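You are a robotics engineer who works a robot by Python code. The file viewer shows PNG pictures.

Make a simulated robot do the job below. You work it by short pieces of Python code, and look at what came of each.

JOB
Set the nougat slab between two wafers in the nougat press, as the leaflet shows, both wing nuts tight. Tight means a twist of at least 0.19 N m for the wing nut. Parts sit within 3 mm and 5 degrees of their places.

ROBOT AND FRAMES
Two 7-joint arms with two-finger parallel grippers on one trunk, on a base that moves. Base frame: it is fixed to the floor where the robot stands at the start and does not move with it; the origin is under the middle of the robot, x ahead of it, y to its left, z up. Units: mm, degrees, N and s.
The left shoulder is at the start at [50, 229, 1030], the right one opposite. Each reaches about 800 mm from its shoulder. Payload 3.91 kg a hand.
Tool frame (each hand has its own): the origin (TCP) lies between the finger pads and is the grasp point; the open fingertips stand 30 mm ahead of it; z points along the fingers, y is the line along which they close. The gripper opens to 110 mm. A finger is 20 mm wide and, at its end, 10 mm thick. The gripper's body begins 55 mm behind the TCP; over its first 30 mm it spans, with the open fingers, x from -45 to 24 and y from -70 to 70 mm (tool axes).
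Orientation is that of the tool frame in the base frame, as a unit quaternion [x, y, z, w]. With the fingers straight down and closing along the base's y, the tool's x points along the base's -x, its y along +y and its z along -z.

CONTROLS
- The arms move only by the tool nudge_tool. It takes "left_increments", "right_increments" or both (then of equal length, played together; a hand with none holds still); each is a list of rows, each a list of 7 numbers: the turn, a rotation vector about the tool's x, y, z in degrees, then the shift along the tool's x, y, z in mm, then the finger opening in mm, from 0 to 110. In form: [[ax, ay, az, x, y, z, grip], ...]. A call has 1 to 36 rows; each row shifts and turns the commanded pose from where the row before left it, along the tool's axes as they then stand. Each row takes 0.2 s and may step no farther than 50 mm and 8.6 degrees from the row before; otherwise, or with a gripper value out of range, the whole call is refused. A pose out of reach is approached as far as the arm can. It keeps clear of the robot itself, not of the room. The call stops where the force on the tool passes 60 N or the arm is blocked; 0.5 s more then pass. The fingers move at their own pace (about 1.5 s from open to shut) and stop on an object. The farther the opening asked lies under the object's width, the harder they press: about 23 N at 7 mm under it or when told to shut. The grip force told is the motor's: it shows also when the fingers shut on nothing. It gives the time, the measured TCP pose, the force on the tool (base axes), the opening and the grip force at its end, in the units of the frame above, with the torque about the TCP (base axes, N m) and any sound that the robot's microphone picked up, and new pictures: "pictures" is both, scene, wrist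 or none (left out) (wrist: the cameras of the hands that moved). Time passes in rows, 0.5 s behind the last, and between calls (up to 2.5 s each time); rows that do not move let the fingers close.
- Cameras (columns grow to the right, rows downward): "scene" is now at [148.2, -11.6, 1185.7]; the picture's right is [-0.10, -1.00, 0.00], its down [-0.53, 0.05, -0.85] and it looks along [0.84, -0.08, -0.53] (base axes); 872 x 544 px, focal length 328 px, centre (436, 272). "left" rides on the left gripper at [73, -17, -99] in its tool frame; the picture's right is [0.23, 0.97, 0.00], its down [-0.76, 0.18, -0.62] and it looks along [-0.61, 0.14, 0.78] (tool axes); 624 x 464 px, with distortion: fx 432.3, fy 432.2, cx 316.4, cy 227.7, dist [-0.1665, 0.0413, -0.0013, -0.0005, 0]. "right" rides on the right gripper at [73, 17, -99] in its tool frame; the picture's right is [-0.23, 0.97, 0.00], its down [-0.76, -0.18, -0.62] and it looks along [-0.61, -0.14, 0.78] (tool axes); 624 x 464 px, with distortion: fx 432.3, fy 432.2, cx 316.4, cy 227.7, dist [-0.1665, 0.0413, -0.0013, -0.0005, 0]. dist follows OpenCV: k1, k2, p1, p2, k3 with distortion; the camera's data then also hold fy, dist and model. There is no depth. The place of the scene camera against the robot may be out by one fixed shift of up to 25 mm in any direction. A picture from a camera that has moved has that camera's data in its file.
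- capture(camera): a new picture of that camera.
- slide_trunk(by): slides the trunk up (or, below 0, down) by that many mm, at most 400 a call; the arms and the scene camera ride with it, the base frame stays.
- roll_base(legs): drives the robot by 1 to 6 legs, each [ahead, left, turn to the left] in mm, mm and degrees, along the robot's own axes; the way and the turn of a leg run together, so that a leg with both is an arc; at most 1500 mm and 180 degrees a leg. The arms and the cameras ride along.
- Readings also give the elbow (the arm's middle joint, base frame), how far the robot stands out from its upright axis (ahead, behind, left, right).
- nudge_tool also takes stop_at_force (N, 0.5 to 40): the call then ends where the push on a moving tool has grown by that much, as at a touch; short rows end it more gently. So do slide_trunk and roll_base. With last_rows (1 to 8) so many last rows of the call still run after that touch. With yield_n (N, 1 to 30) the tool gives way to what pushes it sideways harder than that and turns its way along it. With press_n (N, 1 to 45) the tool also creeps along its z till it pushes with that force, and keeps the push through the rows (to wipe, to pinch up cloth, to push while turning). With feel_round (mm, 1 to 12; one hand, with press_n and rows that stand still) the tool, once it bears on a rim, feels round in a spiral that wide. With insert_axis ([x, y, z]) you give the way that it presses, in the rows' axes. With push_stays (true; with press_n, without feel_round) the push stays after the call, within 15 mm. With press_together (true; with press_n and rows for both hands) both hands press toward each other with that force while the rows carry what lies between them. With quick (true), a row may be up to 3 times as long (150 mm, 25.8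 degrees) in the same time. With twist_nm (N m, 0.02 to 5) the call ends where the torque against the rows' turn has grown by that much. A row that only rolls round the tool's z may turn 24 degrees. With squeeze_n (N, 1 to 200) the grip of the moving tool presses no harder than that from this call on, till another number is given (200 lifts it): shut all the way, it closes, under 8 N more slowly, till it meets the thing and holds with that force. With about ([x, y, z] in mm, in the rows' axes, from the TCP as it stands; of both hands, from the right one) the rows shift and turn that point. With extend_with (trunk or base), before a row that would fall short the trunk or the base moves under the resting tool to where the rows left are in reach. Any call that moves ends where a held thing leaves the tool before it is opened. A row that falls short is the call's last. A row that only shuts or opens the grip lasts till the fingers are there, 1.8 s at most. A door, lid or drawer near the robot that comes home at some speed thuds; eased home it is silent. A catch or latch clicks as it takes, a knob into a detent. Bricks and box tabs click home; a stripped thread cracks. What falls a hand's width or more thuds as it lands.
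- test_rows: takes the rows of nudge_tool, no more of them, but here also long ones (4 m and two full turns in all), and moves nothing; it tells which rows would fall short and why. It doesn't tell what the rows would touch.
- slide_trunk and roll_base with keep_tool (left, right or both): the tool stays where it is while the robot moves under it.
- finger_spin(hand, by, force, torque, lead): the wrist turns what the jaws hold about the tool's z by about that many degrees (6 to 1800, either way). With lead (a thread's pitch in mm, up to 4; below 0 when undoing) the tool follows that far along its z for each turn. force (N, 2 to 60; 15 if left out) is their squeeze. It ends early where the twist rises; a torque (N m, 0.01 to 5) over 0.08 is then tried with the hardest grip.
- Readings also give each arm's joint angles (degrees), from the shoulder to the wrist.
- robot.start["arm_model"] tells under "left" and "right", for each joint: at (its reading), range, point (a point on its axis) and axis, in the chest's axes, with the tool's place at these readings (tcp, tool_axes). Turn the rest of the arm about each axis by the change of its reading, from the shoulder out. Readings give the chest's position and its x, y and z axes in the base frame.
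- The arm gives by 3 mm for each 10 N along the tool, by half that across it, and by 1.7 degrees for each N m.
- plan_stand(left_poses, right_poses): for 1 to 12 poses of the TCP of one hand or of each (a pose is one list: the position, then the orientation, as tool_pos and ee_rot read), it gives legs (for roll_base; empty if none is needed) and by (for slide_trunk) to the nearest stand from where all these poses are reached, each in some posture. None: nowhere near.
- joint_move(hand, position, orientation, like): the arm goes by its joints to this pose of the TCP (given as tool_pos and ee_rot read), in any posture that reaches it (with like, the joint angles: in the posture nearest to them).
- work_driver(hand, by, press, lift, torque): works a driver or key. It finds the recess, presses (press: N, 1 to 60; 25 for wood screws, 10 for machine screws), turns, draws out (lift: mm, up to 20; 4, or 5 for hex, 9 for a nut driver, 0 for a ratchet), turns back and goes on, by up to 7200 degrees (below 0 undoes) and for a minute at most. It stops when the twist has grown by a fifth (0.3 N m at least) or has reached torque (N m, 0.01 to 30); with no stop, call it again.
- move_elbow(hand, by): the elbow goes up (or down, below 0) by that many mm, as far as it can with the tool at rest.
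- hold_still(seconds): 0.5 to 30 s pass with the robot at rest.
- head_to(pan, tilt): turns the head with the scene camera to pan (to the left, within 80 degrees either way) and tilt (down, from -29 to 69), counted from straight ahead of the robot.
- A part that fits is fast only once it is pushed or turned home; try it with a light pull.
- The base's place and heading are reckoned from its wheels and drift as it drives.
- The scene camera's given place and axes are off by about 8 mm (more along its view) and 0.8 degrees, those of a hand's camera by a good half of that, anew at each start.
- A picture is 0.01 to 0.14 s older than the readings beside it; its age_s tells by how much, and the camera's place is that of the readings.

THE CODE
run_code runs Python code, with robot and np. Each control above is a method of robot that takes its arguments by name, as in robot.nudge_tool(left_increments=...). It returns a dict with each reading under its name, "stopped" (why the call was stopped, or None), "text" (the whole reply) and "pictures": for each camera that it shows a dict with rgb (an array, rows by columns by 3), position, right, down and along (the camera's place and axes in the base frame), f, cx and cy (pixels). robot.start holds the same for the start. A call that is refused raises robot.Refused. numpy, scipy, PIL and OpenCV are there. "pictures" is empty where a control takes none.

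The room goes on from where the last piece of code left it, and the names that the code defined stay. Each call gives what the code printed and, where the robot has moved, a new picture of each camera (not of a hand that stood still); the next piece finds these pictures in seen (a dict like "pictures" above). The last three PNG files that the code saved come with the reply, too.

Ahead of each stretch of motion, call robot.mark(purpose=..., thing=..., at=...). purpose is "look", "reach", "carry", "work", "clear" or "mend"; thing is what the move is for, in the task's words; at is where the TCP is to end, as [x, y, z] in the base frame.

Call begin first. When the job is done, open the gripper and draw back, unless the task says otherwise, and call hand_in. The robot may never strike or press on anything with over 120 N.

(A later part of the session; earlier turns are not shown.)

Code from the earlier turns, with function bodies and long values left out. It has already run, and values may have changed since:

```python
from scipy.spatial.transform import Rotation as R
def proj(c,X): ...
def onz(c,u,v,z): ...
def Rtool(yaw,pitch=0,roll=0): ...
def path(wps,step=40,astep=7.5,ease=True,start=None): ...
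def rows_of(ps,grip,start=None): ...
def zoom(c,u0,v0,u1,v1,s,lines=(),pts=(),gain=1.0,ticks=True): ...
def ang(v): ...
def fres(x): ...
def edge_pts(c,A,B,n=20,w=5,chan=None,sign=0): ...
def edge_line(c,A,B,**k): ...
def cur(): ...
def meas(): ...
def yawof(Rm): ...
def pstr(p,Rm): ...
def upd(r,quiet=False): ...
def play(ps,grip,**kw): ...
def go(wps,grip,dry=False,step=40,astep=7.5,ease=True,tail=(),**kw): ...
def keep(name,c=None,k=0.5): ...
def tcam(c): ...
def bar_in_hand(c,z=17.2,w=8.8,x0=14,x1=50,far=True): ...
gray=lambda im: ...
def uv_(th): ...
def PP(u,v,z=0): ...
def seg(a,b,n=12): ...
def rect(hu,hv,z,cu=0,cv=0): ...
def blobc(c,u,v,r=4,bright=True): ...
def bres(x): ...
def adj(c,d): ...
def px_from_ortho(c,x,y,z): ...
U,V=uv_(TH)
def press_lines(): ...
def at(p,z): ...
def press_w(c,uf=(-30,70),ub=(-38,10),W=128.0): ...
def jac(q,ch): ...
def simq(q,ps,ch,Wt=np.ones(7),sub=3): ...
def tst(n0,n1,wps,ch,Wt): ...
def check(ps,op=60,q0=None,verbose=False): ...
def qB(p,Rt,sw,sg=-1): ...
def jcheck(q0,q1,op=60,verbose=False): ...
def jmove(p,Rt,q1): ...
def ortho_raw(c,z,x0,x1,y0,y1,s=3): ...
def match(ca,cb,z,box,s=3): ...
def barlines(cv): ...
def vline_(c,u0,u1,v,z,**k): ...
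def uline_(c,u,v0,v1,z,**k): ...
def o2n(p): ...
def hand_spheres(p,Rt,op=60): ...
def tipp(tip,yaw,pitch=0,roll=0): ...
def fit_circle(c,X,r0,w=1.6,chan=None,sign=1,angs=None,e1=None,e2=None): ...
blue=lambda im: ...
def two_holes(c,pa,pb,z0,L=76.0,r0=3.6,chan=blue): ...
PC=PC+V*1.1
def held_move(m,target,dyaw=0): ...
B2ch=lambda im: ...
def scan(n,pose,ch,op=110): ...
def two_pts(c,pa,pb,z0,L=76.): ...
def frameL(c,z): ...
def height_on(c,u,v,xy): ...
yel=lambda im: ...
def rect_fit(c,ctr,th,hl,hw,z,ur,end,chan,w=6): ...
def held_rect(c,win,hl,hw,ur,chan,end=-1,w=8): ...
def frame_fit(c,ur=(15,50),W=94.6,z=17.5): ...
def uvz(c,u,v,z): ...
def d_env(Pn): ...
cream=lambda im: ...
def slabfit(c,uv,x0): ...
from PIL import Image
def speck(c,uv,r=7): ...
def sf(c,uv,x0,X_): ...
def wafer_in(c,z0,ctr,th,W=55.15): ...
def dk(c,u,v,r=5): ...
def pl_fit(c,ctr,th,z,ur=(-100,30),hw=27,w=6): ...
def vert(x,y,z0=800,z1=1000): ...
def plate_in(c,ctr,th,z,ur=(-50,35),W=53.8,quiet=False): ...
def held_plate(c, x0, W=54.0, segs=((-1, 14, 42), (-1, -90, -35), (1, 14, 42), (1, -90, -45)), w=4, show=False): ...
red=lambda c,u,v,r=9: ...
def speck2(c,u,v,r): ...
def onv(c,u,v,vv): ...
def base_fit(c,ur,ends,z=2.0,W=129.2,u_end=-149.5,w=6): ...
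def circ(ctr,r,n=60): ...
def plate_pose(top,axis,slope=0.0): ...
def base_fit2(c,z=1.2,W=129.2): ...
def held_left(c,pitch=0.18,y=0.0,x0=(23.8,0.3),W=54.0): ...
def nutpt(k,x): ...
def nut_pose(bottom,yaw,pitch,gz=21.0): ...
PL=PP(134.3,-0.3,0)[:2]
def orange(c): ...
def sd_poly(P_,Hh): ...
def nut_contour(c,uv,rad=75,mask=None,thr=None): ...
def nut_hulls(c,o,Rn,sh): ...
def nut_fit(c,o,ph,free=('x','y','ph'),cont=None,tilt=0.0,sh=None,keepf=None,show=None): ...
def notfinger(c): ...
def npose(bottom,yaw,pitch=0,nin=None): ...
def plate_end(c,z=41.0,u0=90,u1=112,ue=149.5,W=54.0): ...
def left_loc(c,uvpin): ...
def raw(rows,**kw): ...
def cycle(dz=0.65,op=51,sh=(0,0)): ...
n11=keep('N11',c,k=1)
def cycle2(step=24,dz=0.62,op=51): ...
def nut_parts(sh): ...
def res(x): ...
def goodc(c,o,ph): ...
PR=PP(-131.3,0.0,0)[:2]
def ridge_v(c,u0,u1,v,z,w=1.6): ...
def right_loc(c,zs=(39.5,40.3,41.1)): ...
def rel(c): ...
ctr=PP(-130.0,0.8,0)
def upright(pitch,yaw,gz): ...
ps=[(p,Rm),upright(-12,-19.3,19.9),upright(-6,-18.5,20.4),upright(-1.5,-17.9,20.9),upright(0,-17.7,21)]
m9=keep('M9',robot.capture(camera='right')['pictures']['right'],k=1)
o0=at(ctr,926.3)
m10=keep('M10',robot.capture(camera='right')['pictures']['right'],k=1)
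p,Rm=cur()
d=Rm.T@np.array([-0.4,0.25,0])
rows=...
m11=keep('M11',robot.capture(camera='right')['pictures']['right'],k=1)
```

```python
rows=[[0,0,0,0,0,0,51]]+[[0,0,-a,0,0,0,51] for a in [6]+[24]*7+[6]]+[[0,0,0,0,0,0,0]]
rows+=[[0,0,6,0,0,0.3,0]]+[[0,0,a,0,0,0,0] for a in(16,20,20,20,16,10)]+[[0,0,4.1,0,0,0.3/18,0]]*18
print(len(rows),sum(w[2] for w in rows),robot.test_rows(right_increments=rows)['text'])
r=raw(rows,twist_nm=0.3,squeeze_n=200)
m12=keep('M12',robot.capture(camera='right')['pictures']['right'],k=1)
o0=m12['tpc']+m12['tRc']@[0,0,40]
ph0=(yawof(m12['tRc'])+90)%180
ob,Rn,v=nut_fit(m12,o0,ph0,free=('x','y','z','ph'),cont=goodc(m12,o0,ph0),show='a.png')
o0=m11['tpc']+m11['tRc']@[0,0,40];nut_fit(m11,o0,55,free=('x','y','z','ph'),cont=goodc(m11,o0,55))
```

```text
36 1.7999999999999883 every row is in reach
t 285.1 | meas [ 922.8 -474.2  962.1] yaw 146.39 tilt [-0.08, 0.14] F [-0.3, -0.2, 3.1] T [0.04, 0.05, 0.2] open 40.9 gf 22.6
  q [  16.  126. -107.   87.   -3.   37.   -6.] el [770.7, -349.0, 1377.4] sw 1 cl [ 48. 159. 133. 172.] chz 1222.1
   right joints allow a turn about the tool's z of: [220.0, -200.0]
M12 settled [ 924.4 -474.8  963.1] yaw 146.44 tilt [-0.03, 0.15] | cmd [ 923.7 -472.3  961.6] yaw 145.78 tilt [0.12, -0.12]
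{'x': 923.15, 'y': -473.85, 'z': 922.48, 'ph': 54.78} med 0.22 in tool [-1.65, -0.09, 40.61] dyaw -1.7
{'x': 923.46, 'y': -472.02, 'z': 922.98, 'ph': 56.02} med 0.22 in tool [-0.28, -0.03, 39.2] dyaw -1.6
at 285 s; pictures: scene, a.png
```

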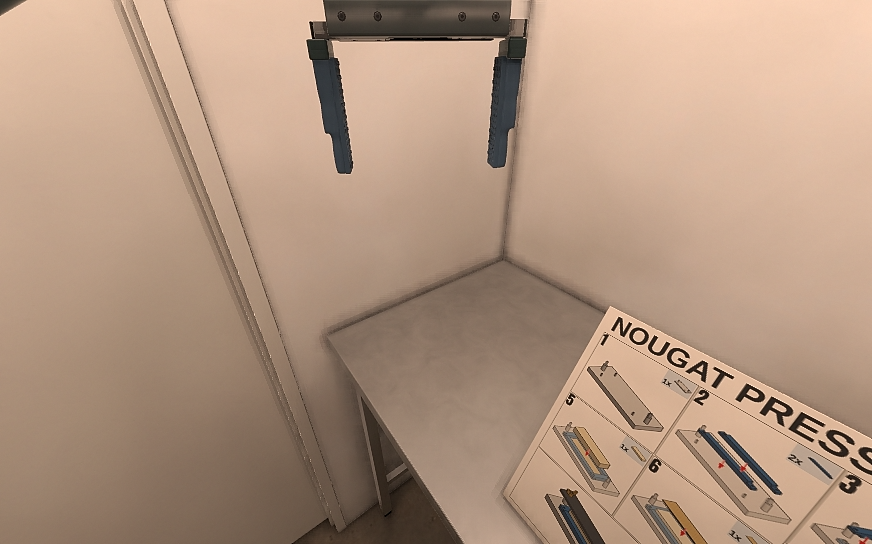

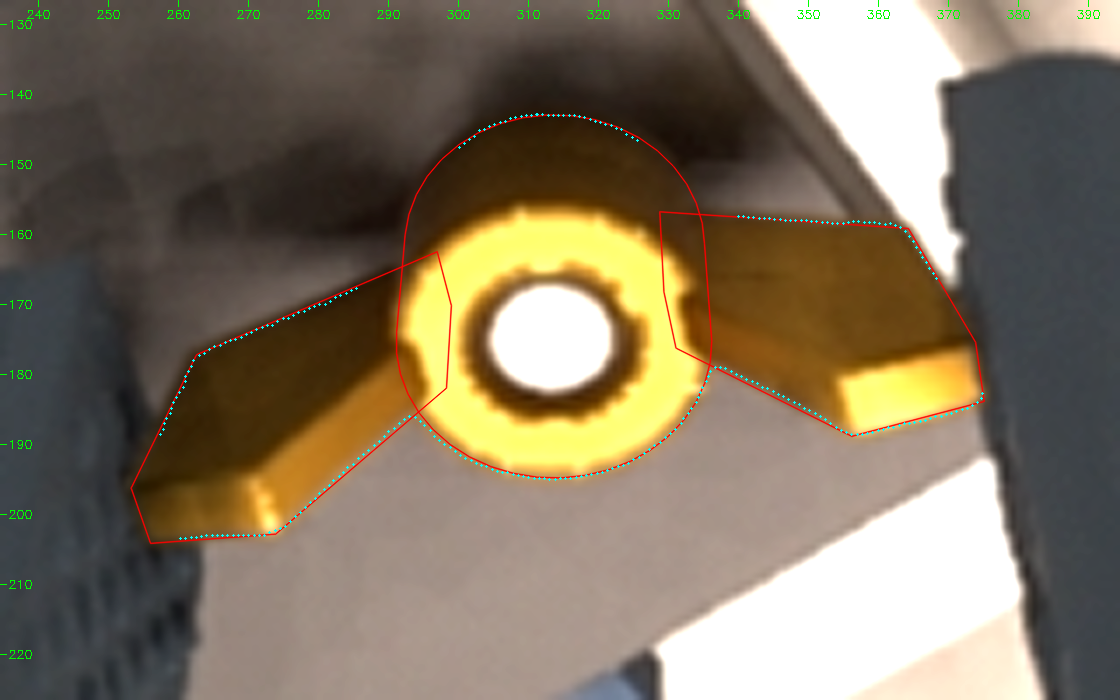

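```python
rows=[[0,0,0,-0.8,0,0.5,51]]+[[0,0,-a,0,0,0,51] for a in [6]+[24]*7+[7.5]]+[[0,0,0,0,0,0,0]]*2
rows+=[[0,0,2,0,0,0,0]]*13
print(len(rows),robot.test_rows(right_increments=rows)['text'])
r=raw(rows,twist_nm=0.32,squeeze_n=200)
m13=keep('M13',robot.capture(camera='right')['pictures']['right'],k=1)
o0=m13['tpc']+m13['tRc']@[0,0,40]
ph0=(yawof(m13['tRc'])+90)%180
ob,Rn,v=nut_fit(m13,o0,ph0,free=('x','y','z','ph'),cont=goodc(m13,o0,ph0),show='a.png')
```

```text
25 every row is in reach
t 291.2 | meas [ 922.9 -474.   961.3] yaw -58.15 tilt [0.24, -0.27] F [-2.3, -1.7, 0.1] T [-0.07, 0.11, 0.23] open 40.9 gf 22.7
  q [  51.  133. -109.   87.  -52.   48. -129.] el [696.7, -428.9, 1340.7] sw 35 cl [ 49. 158. 143. 170.] chz 1222.1
   right joints allow a turn about the tool's z of: [360.0, -50.0]
M13 settled [ 924.3 -474.5  959.6] yaw -58.17 tilt [0.27, -0.25] | cmd [ 923.7 -474.3  962.6] yaw -58.06 tilt [-0.03, -0.15]
{'x': 924.95, 'y': -475.93, 'z': 920.14, 'ph': 35.84} med 0.27 in tool [-1.33, -0.03, 39.47] dyaw 4.0
at 291 s; pictures: scene, right, a.png
```

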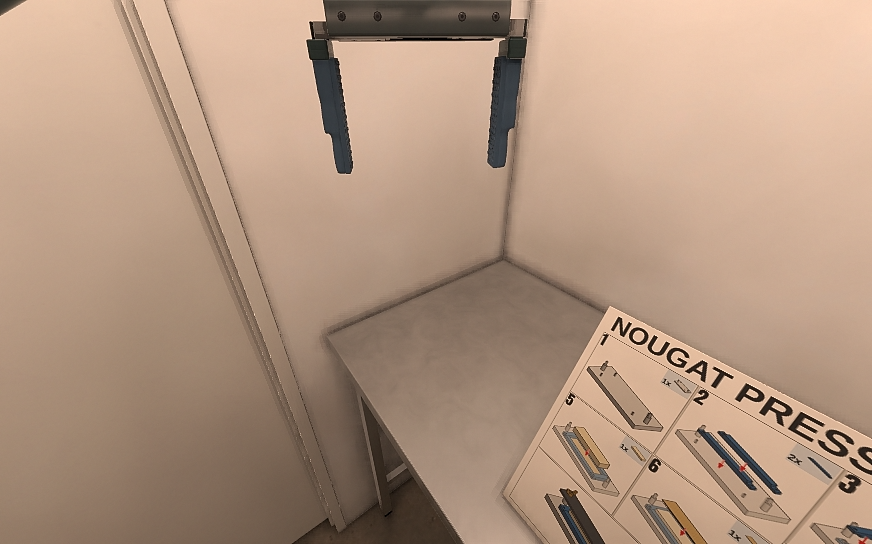

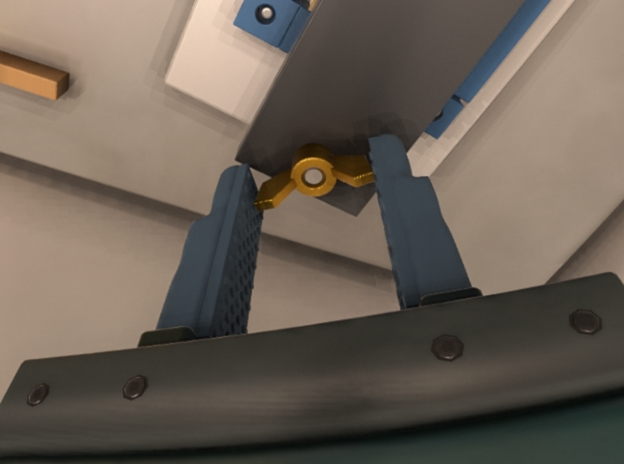

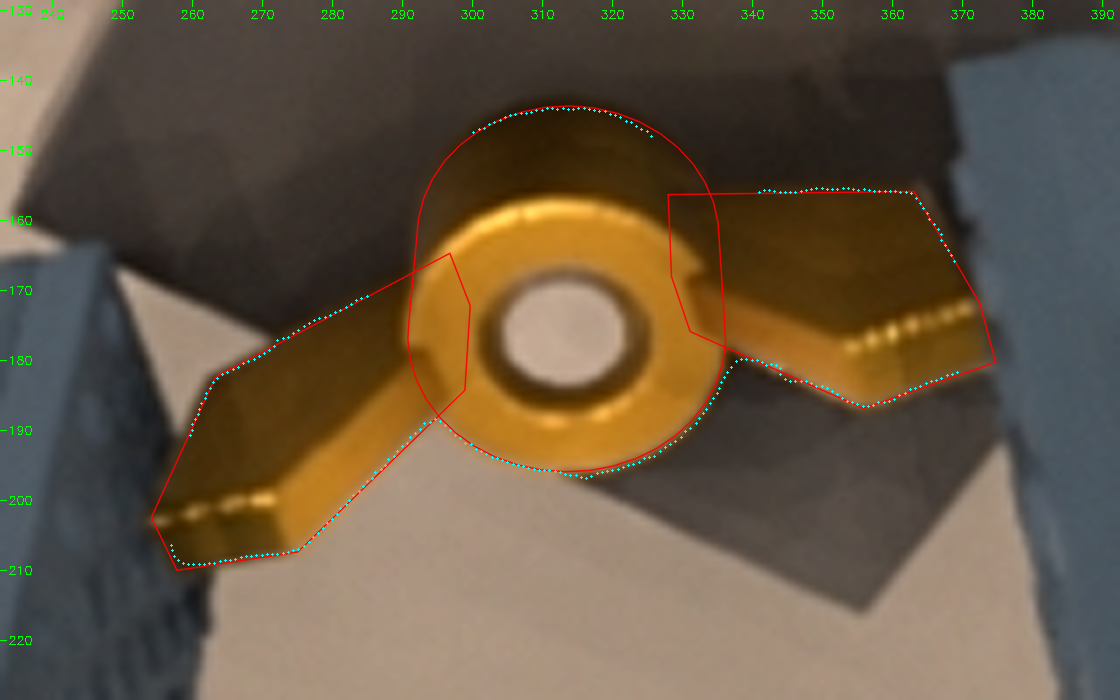

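```python
p,Rm=cur()
for end in [(np.array([935,-385,1065.]),Rtool(-35,3)),(np.array([945,-370,1075.]),Rtool(-25,8)),(np.array([950,-400,1070.]),Rtool(-50,5))]:
    ps=path([(p+[0,0,28],Rm),end]);qs=check(ps,70)
    Rt=end[1];cam=dict(m13);Rc=Rt@m13['tRc'].T
    cam.update(position=end[0]+Rc@(m13['position']-m13['tpc']),right=Rc@m13['right'],down=Rc@m13['down'],along=Rc@m13['along'])
    print(np.round(proj(cam,np.array([at(PR,930),at(PL,930),PP(0,-47,18)]))).tolist())
```

```text
rows 7 hand [ 28. 127. 103.] arm [ 48. 142. 147.] margins [109.   6.  40.  46. 112.  52.  33.] end q [  43.  141.  -86.   98.  -52.   63. -139.] sw 46 maxstep 5.0
[[211.0, 180.0], [610.0, -109.0], [330.0, -28.0]]
rows 8 hand [ 28. 114. 116.] arm [ 48. 117. 147.] margins [109.   7.  40.  51. 112.  43.  24.] end q [  43.  137.  -82.   93.  -51.   72. -148.] sw 49 maxstep 6.0
[[178.0, 176.0], [576.0, -23.0], [322.0, 3.0]]
rows 6 hand [ 28. 106. 137.] arm [ 48. 124. 147.] margins [108.   8.  40.  53. 112.  49.  42.] end q [  42.  138.  -86.   91.  -47.   66. -130.] sw 44 maxstep 6.0
[[231.0, 177.0], [559.0, -254.0], [294.0, -55.0]]
at 291 s; pictures: none, as the robot has not moved
```

```python
p,Rm=cur()
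for end in [(np.array([915,-350,1075.]),Rtool(-18,8)),(np.array([910,-345,1065.]),Rtool(-20,10)),(np.array([920,-340,1070.]),Rtool(-22,12))]:
    ps=path([(p+[0,0,28],Rm),end]);qs=check(ps,70)
    Rt=end[1];cam=dict(m13);Rc=Rt@m13['tRc'].T
    cam.update(position=end[0]+Rc@(m13['position']-m13['tpc']),right=Rc@m13['right'],down=Rc@m13['down'],along=Rc@m13['along'])
    print(np.round(proj(cam,np.array([at(PR,930),at(PL,930),PP(0,-47,18)]))).tolist())
```

```text
rows 9 hand [ 28. 134.  84.] arm [ 48. 146. 147.] margins [109.   4.  40.  41. 111.  45.  22.] end q [  43.  141.  -81.  103.  -53.   70. -150.] sw 49 maxstep 6.0
[[173.0, 208.0], [567.0, 74.0], [329.0, 62.0]]
rows 9 hand [ 28. 134.  77.] arm [ 48. 145. 147.] margins [109.   5.  40.  41. 112.  45.  24.] end q [  43.  140.  -82.  103.  -52.   70. -148.] sw 48 maxstep 5.0
[[175.0, 236.0], [571.0, 89.0], [328.0, 85.0]]
rows 9 hand [ 28. 132.  91.] arm [ 48. 130. 147.] margins [109.   6.  40.  45. 112.  42.  26.] end q [  43.  138.  -80.   99.  -50.   73. -146.] sw 49 maxstep 6.0
[[169.0, 237.0], [554.0, 77.0], [314.0, 84.0]]
at 291 s; pictures: none, as the robot has not moved
```

```python
p,Rm=cur()
end=(np.array([915,-348,1072.]),Rtool(-19,7))
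robot.mark(purpose='clear',thing='wing nut (right)',at=[float(a) for a in end[0]])
ps=[(p,Rm)]+path([(p+[0,0,28],Rm),end])
gr=[54]+[56,60,70,82,94,104]+[110]*(len(ps)-7)
check(ps[:4],70);check(ps,110)
print(robot.test_rows(right_increments=rows_of(ps,gr))['text'])
r=play(ps,gr)
mz=keep('MZ',robot.capture(camera='right')['pictures']['right'],k=1)
Image.fromarray(zoom(mz,100,0,624,300,3.5,gain=1.3,ticks=False)).save('a.png')
```

```text
rows 4 hand [ 28. 134. 134.] arm [ 48. 157. 142.] margins [111.   7.  38.  52. 112.  57.  39.] end q [  45.  140.  -97.   92.  -51.   58. -133.] sw 41 maxstep 5.0
rows 10 hand [ 22. 126.  79.] arm [ 48. 149. 142.] margins [109.   4.  38.  40. 111.  47.  24.] end q [  43.  142.  -81.  104.  -53.   68. -148.] sw 48 maxstep 5.0
every row is in reach
t 294.6 | meas [ 914.2 -348.4 1070.8] yaw -19.47 tilt [-0.31, 7.03] F [-0.7, -0.9, 0.3] T [0.02, 0.01, 0.01] open 110.0 gf 0.0
  q [  44.  142.  -82.  104.  -53.   68. -148.] el [672.4, -409.2, 1386.3] sw 48 cl [ 82. 150. 159. 290.] chz 1222.1
   right joints allow a turn about the tool's z of: [360.0, -30.0]
MZ settled [ 914.2 -349.  1070.8] yaw -19.47 tilt [-0.25, 6.92] | cmd [ 915. -348. 1072.] yaw -19.00 tilt [0.0, 7.0]
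at 295 s; pictures: scene, right, a.png
```

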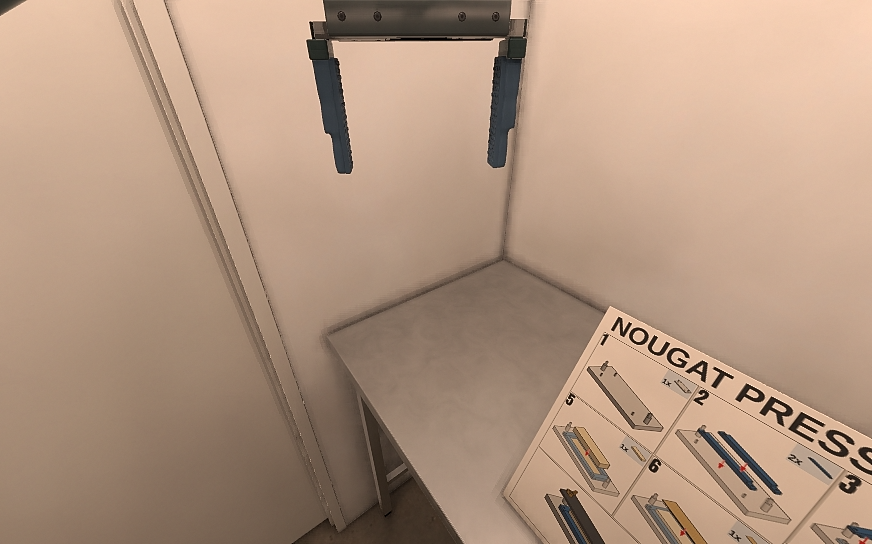

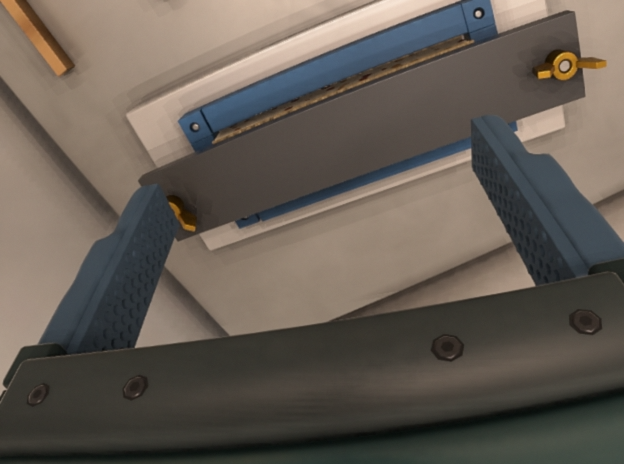

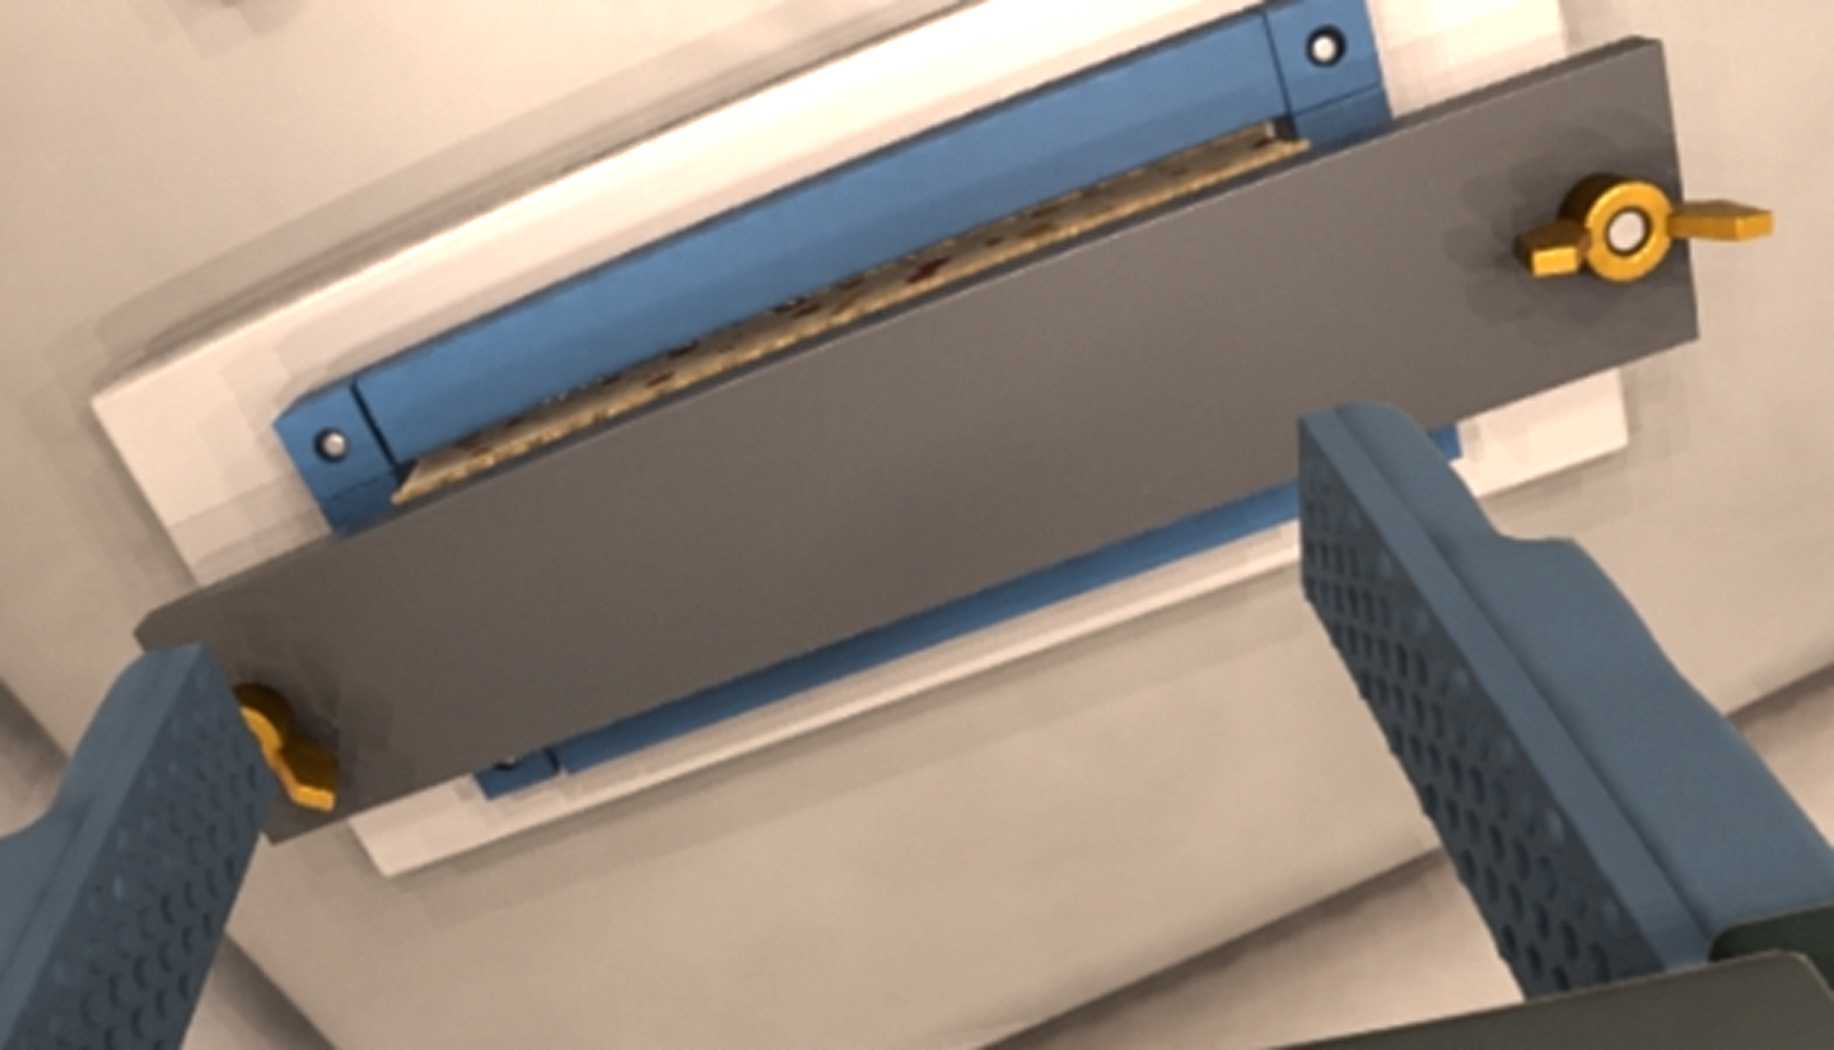

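```python
px=lambda X,Y:(100+(X+0.5)/3.5-0.5,(Y+0.5)/3.5-0.5)
pa=fit_circle(mz,onz(mz,*px(332,443),897),1.85,w=0.9,chan=gray,sign=-1)[0];pb=fit_circle(mz,onz(mz,*px(1324,47),897),1.85,w=0.9,chan=gray,sign=-1)[0]
uc=((pa+pb)/2-PC)@U;vc=((pa+pb)/2-PC)@V+38.1;print('pins',np.round([(pa-PC)@U,(pb-PC)@U,uc,vc],2),'axis',ang(pb-pa))
wl=onv(mz,*px(391,499),vc-27.3);wr=onv(mz,*px(1308,146),vc-27.3);print('top wafer ends',np.round([(wl-PC)@U-uc,(wr-PC)@U-uc,wl[2],wr[2]],1))
sl=onv(mz,*px(414,462),vc-27);sr=onv(mz,*px(1272,124),vc-27);print('slab ends',np.round([(sl-PC)@U-uc,(sr-PC)@U-uc,sl[2],sr[2]],1))
o0=at(PP(133.3,-0.5,0),920.5)
_=nut_fit(mz,o0,70,free=('x','y','ph'),cont=nut_contour(mz,proj(mz,o0+[0,0,10])[0],rad=48))
```

```text
pins [-99.6  98.4  -0.6  -2.3] axis 79.75712156085841
top wafer ends [-87.7  86.9 912.6 916.9]
slab ends [-88.6  88.3 889.7 890.3]
{'x': 970.4, 'y': -214.64, 'ph': 71.08} med 0.42 in tool [-26.26, 144.72, 148.83] dyaw 0.5
at 295 s; pictures: none, as the robot has not moved
```

Request:
hand_in()

```text
Handed in.
```

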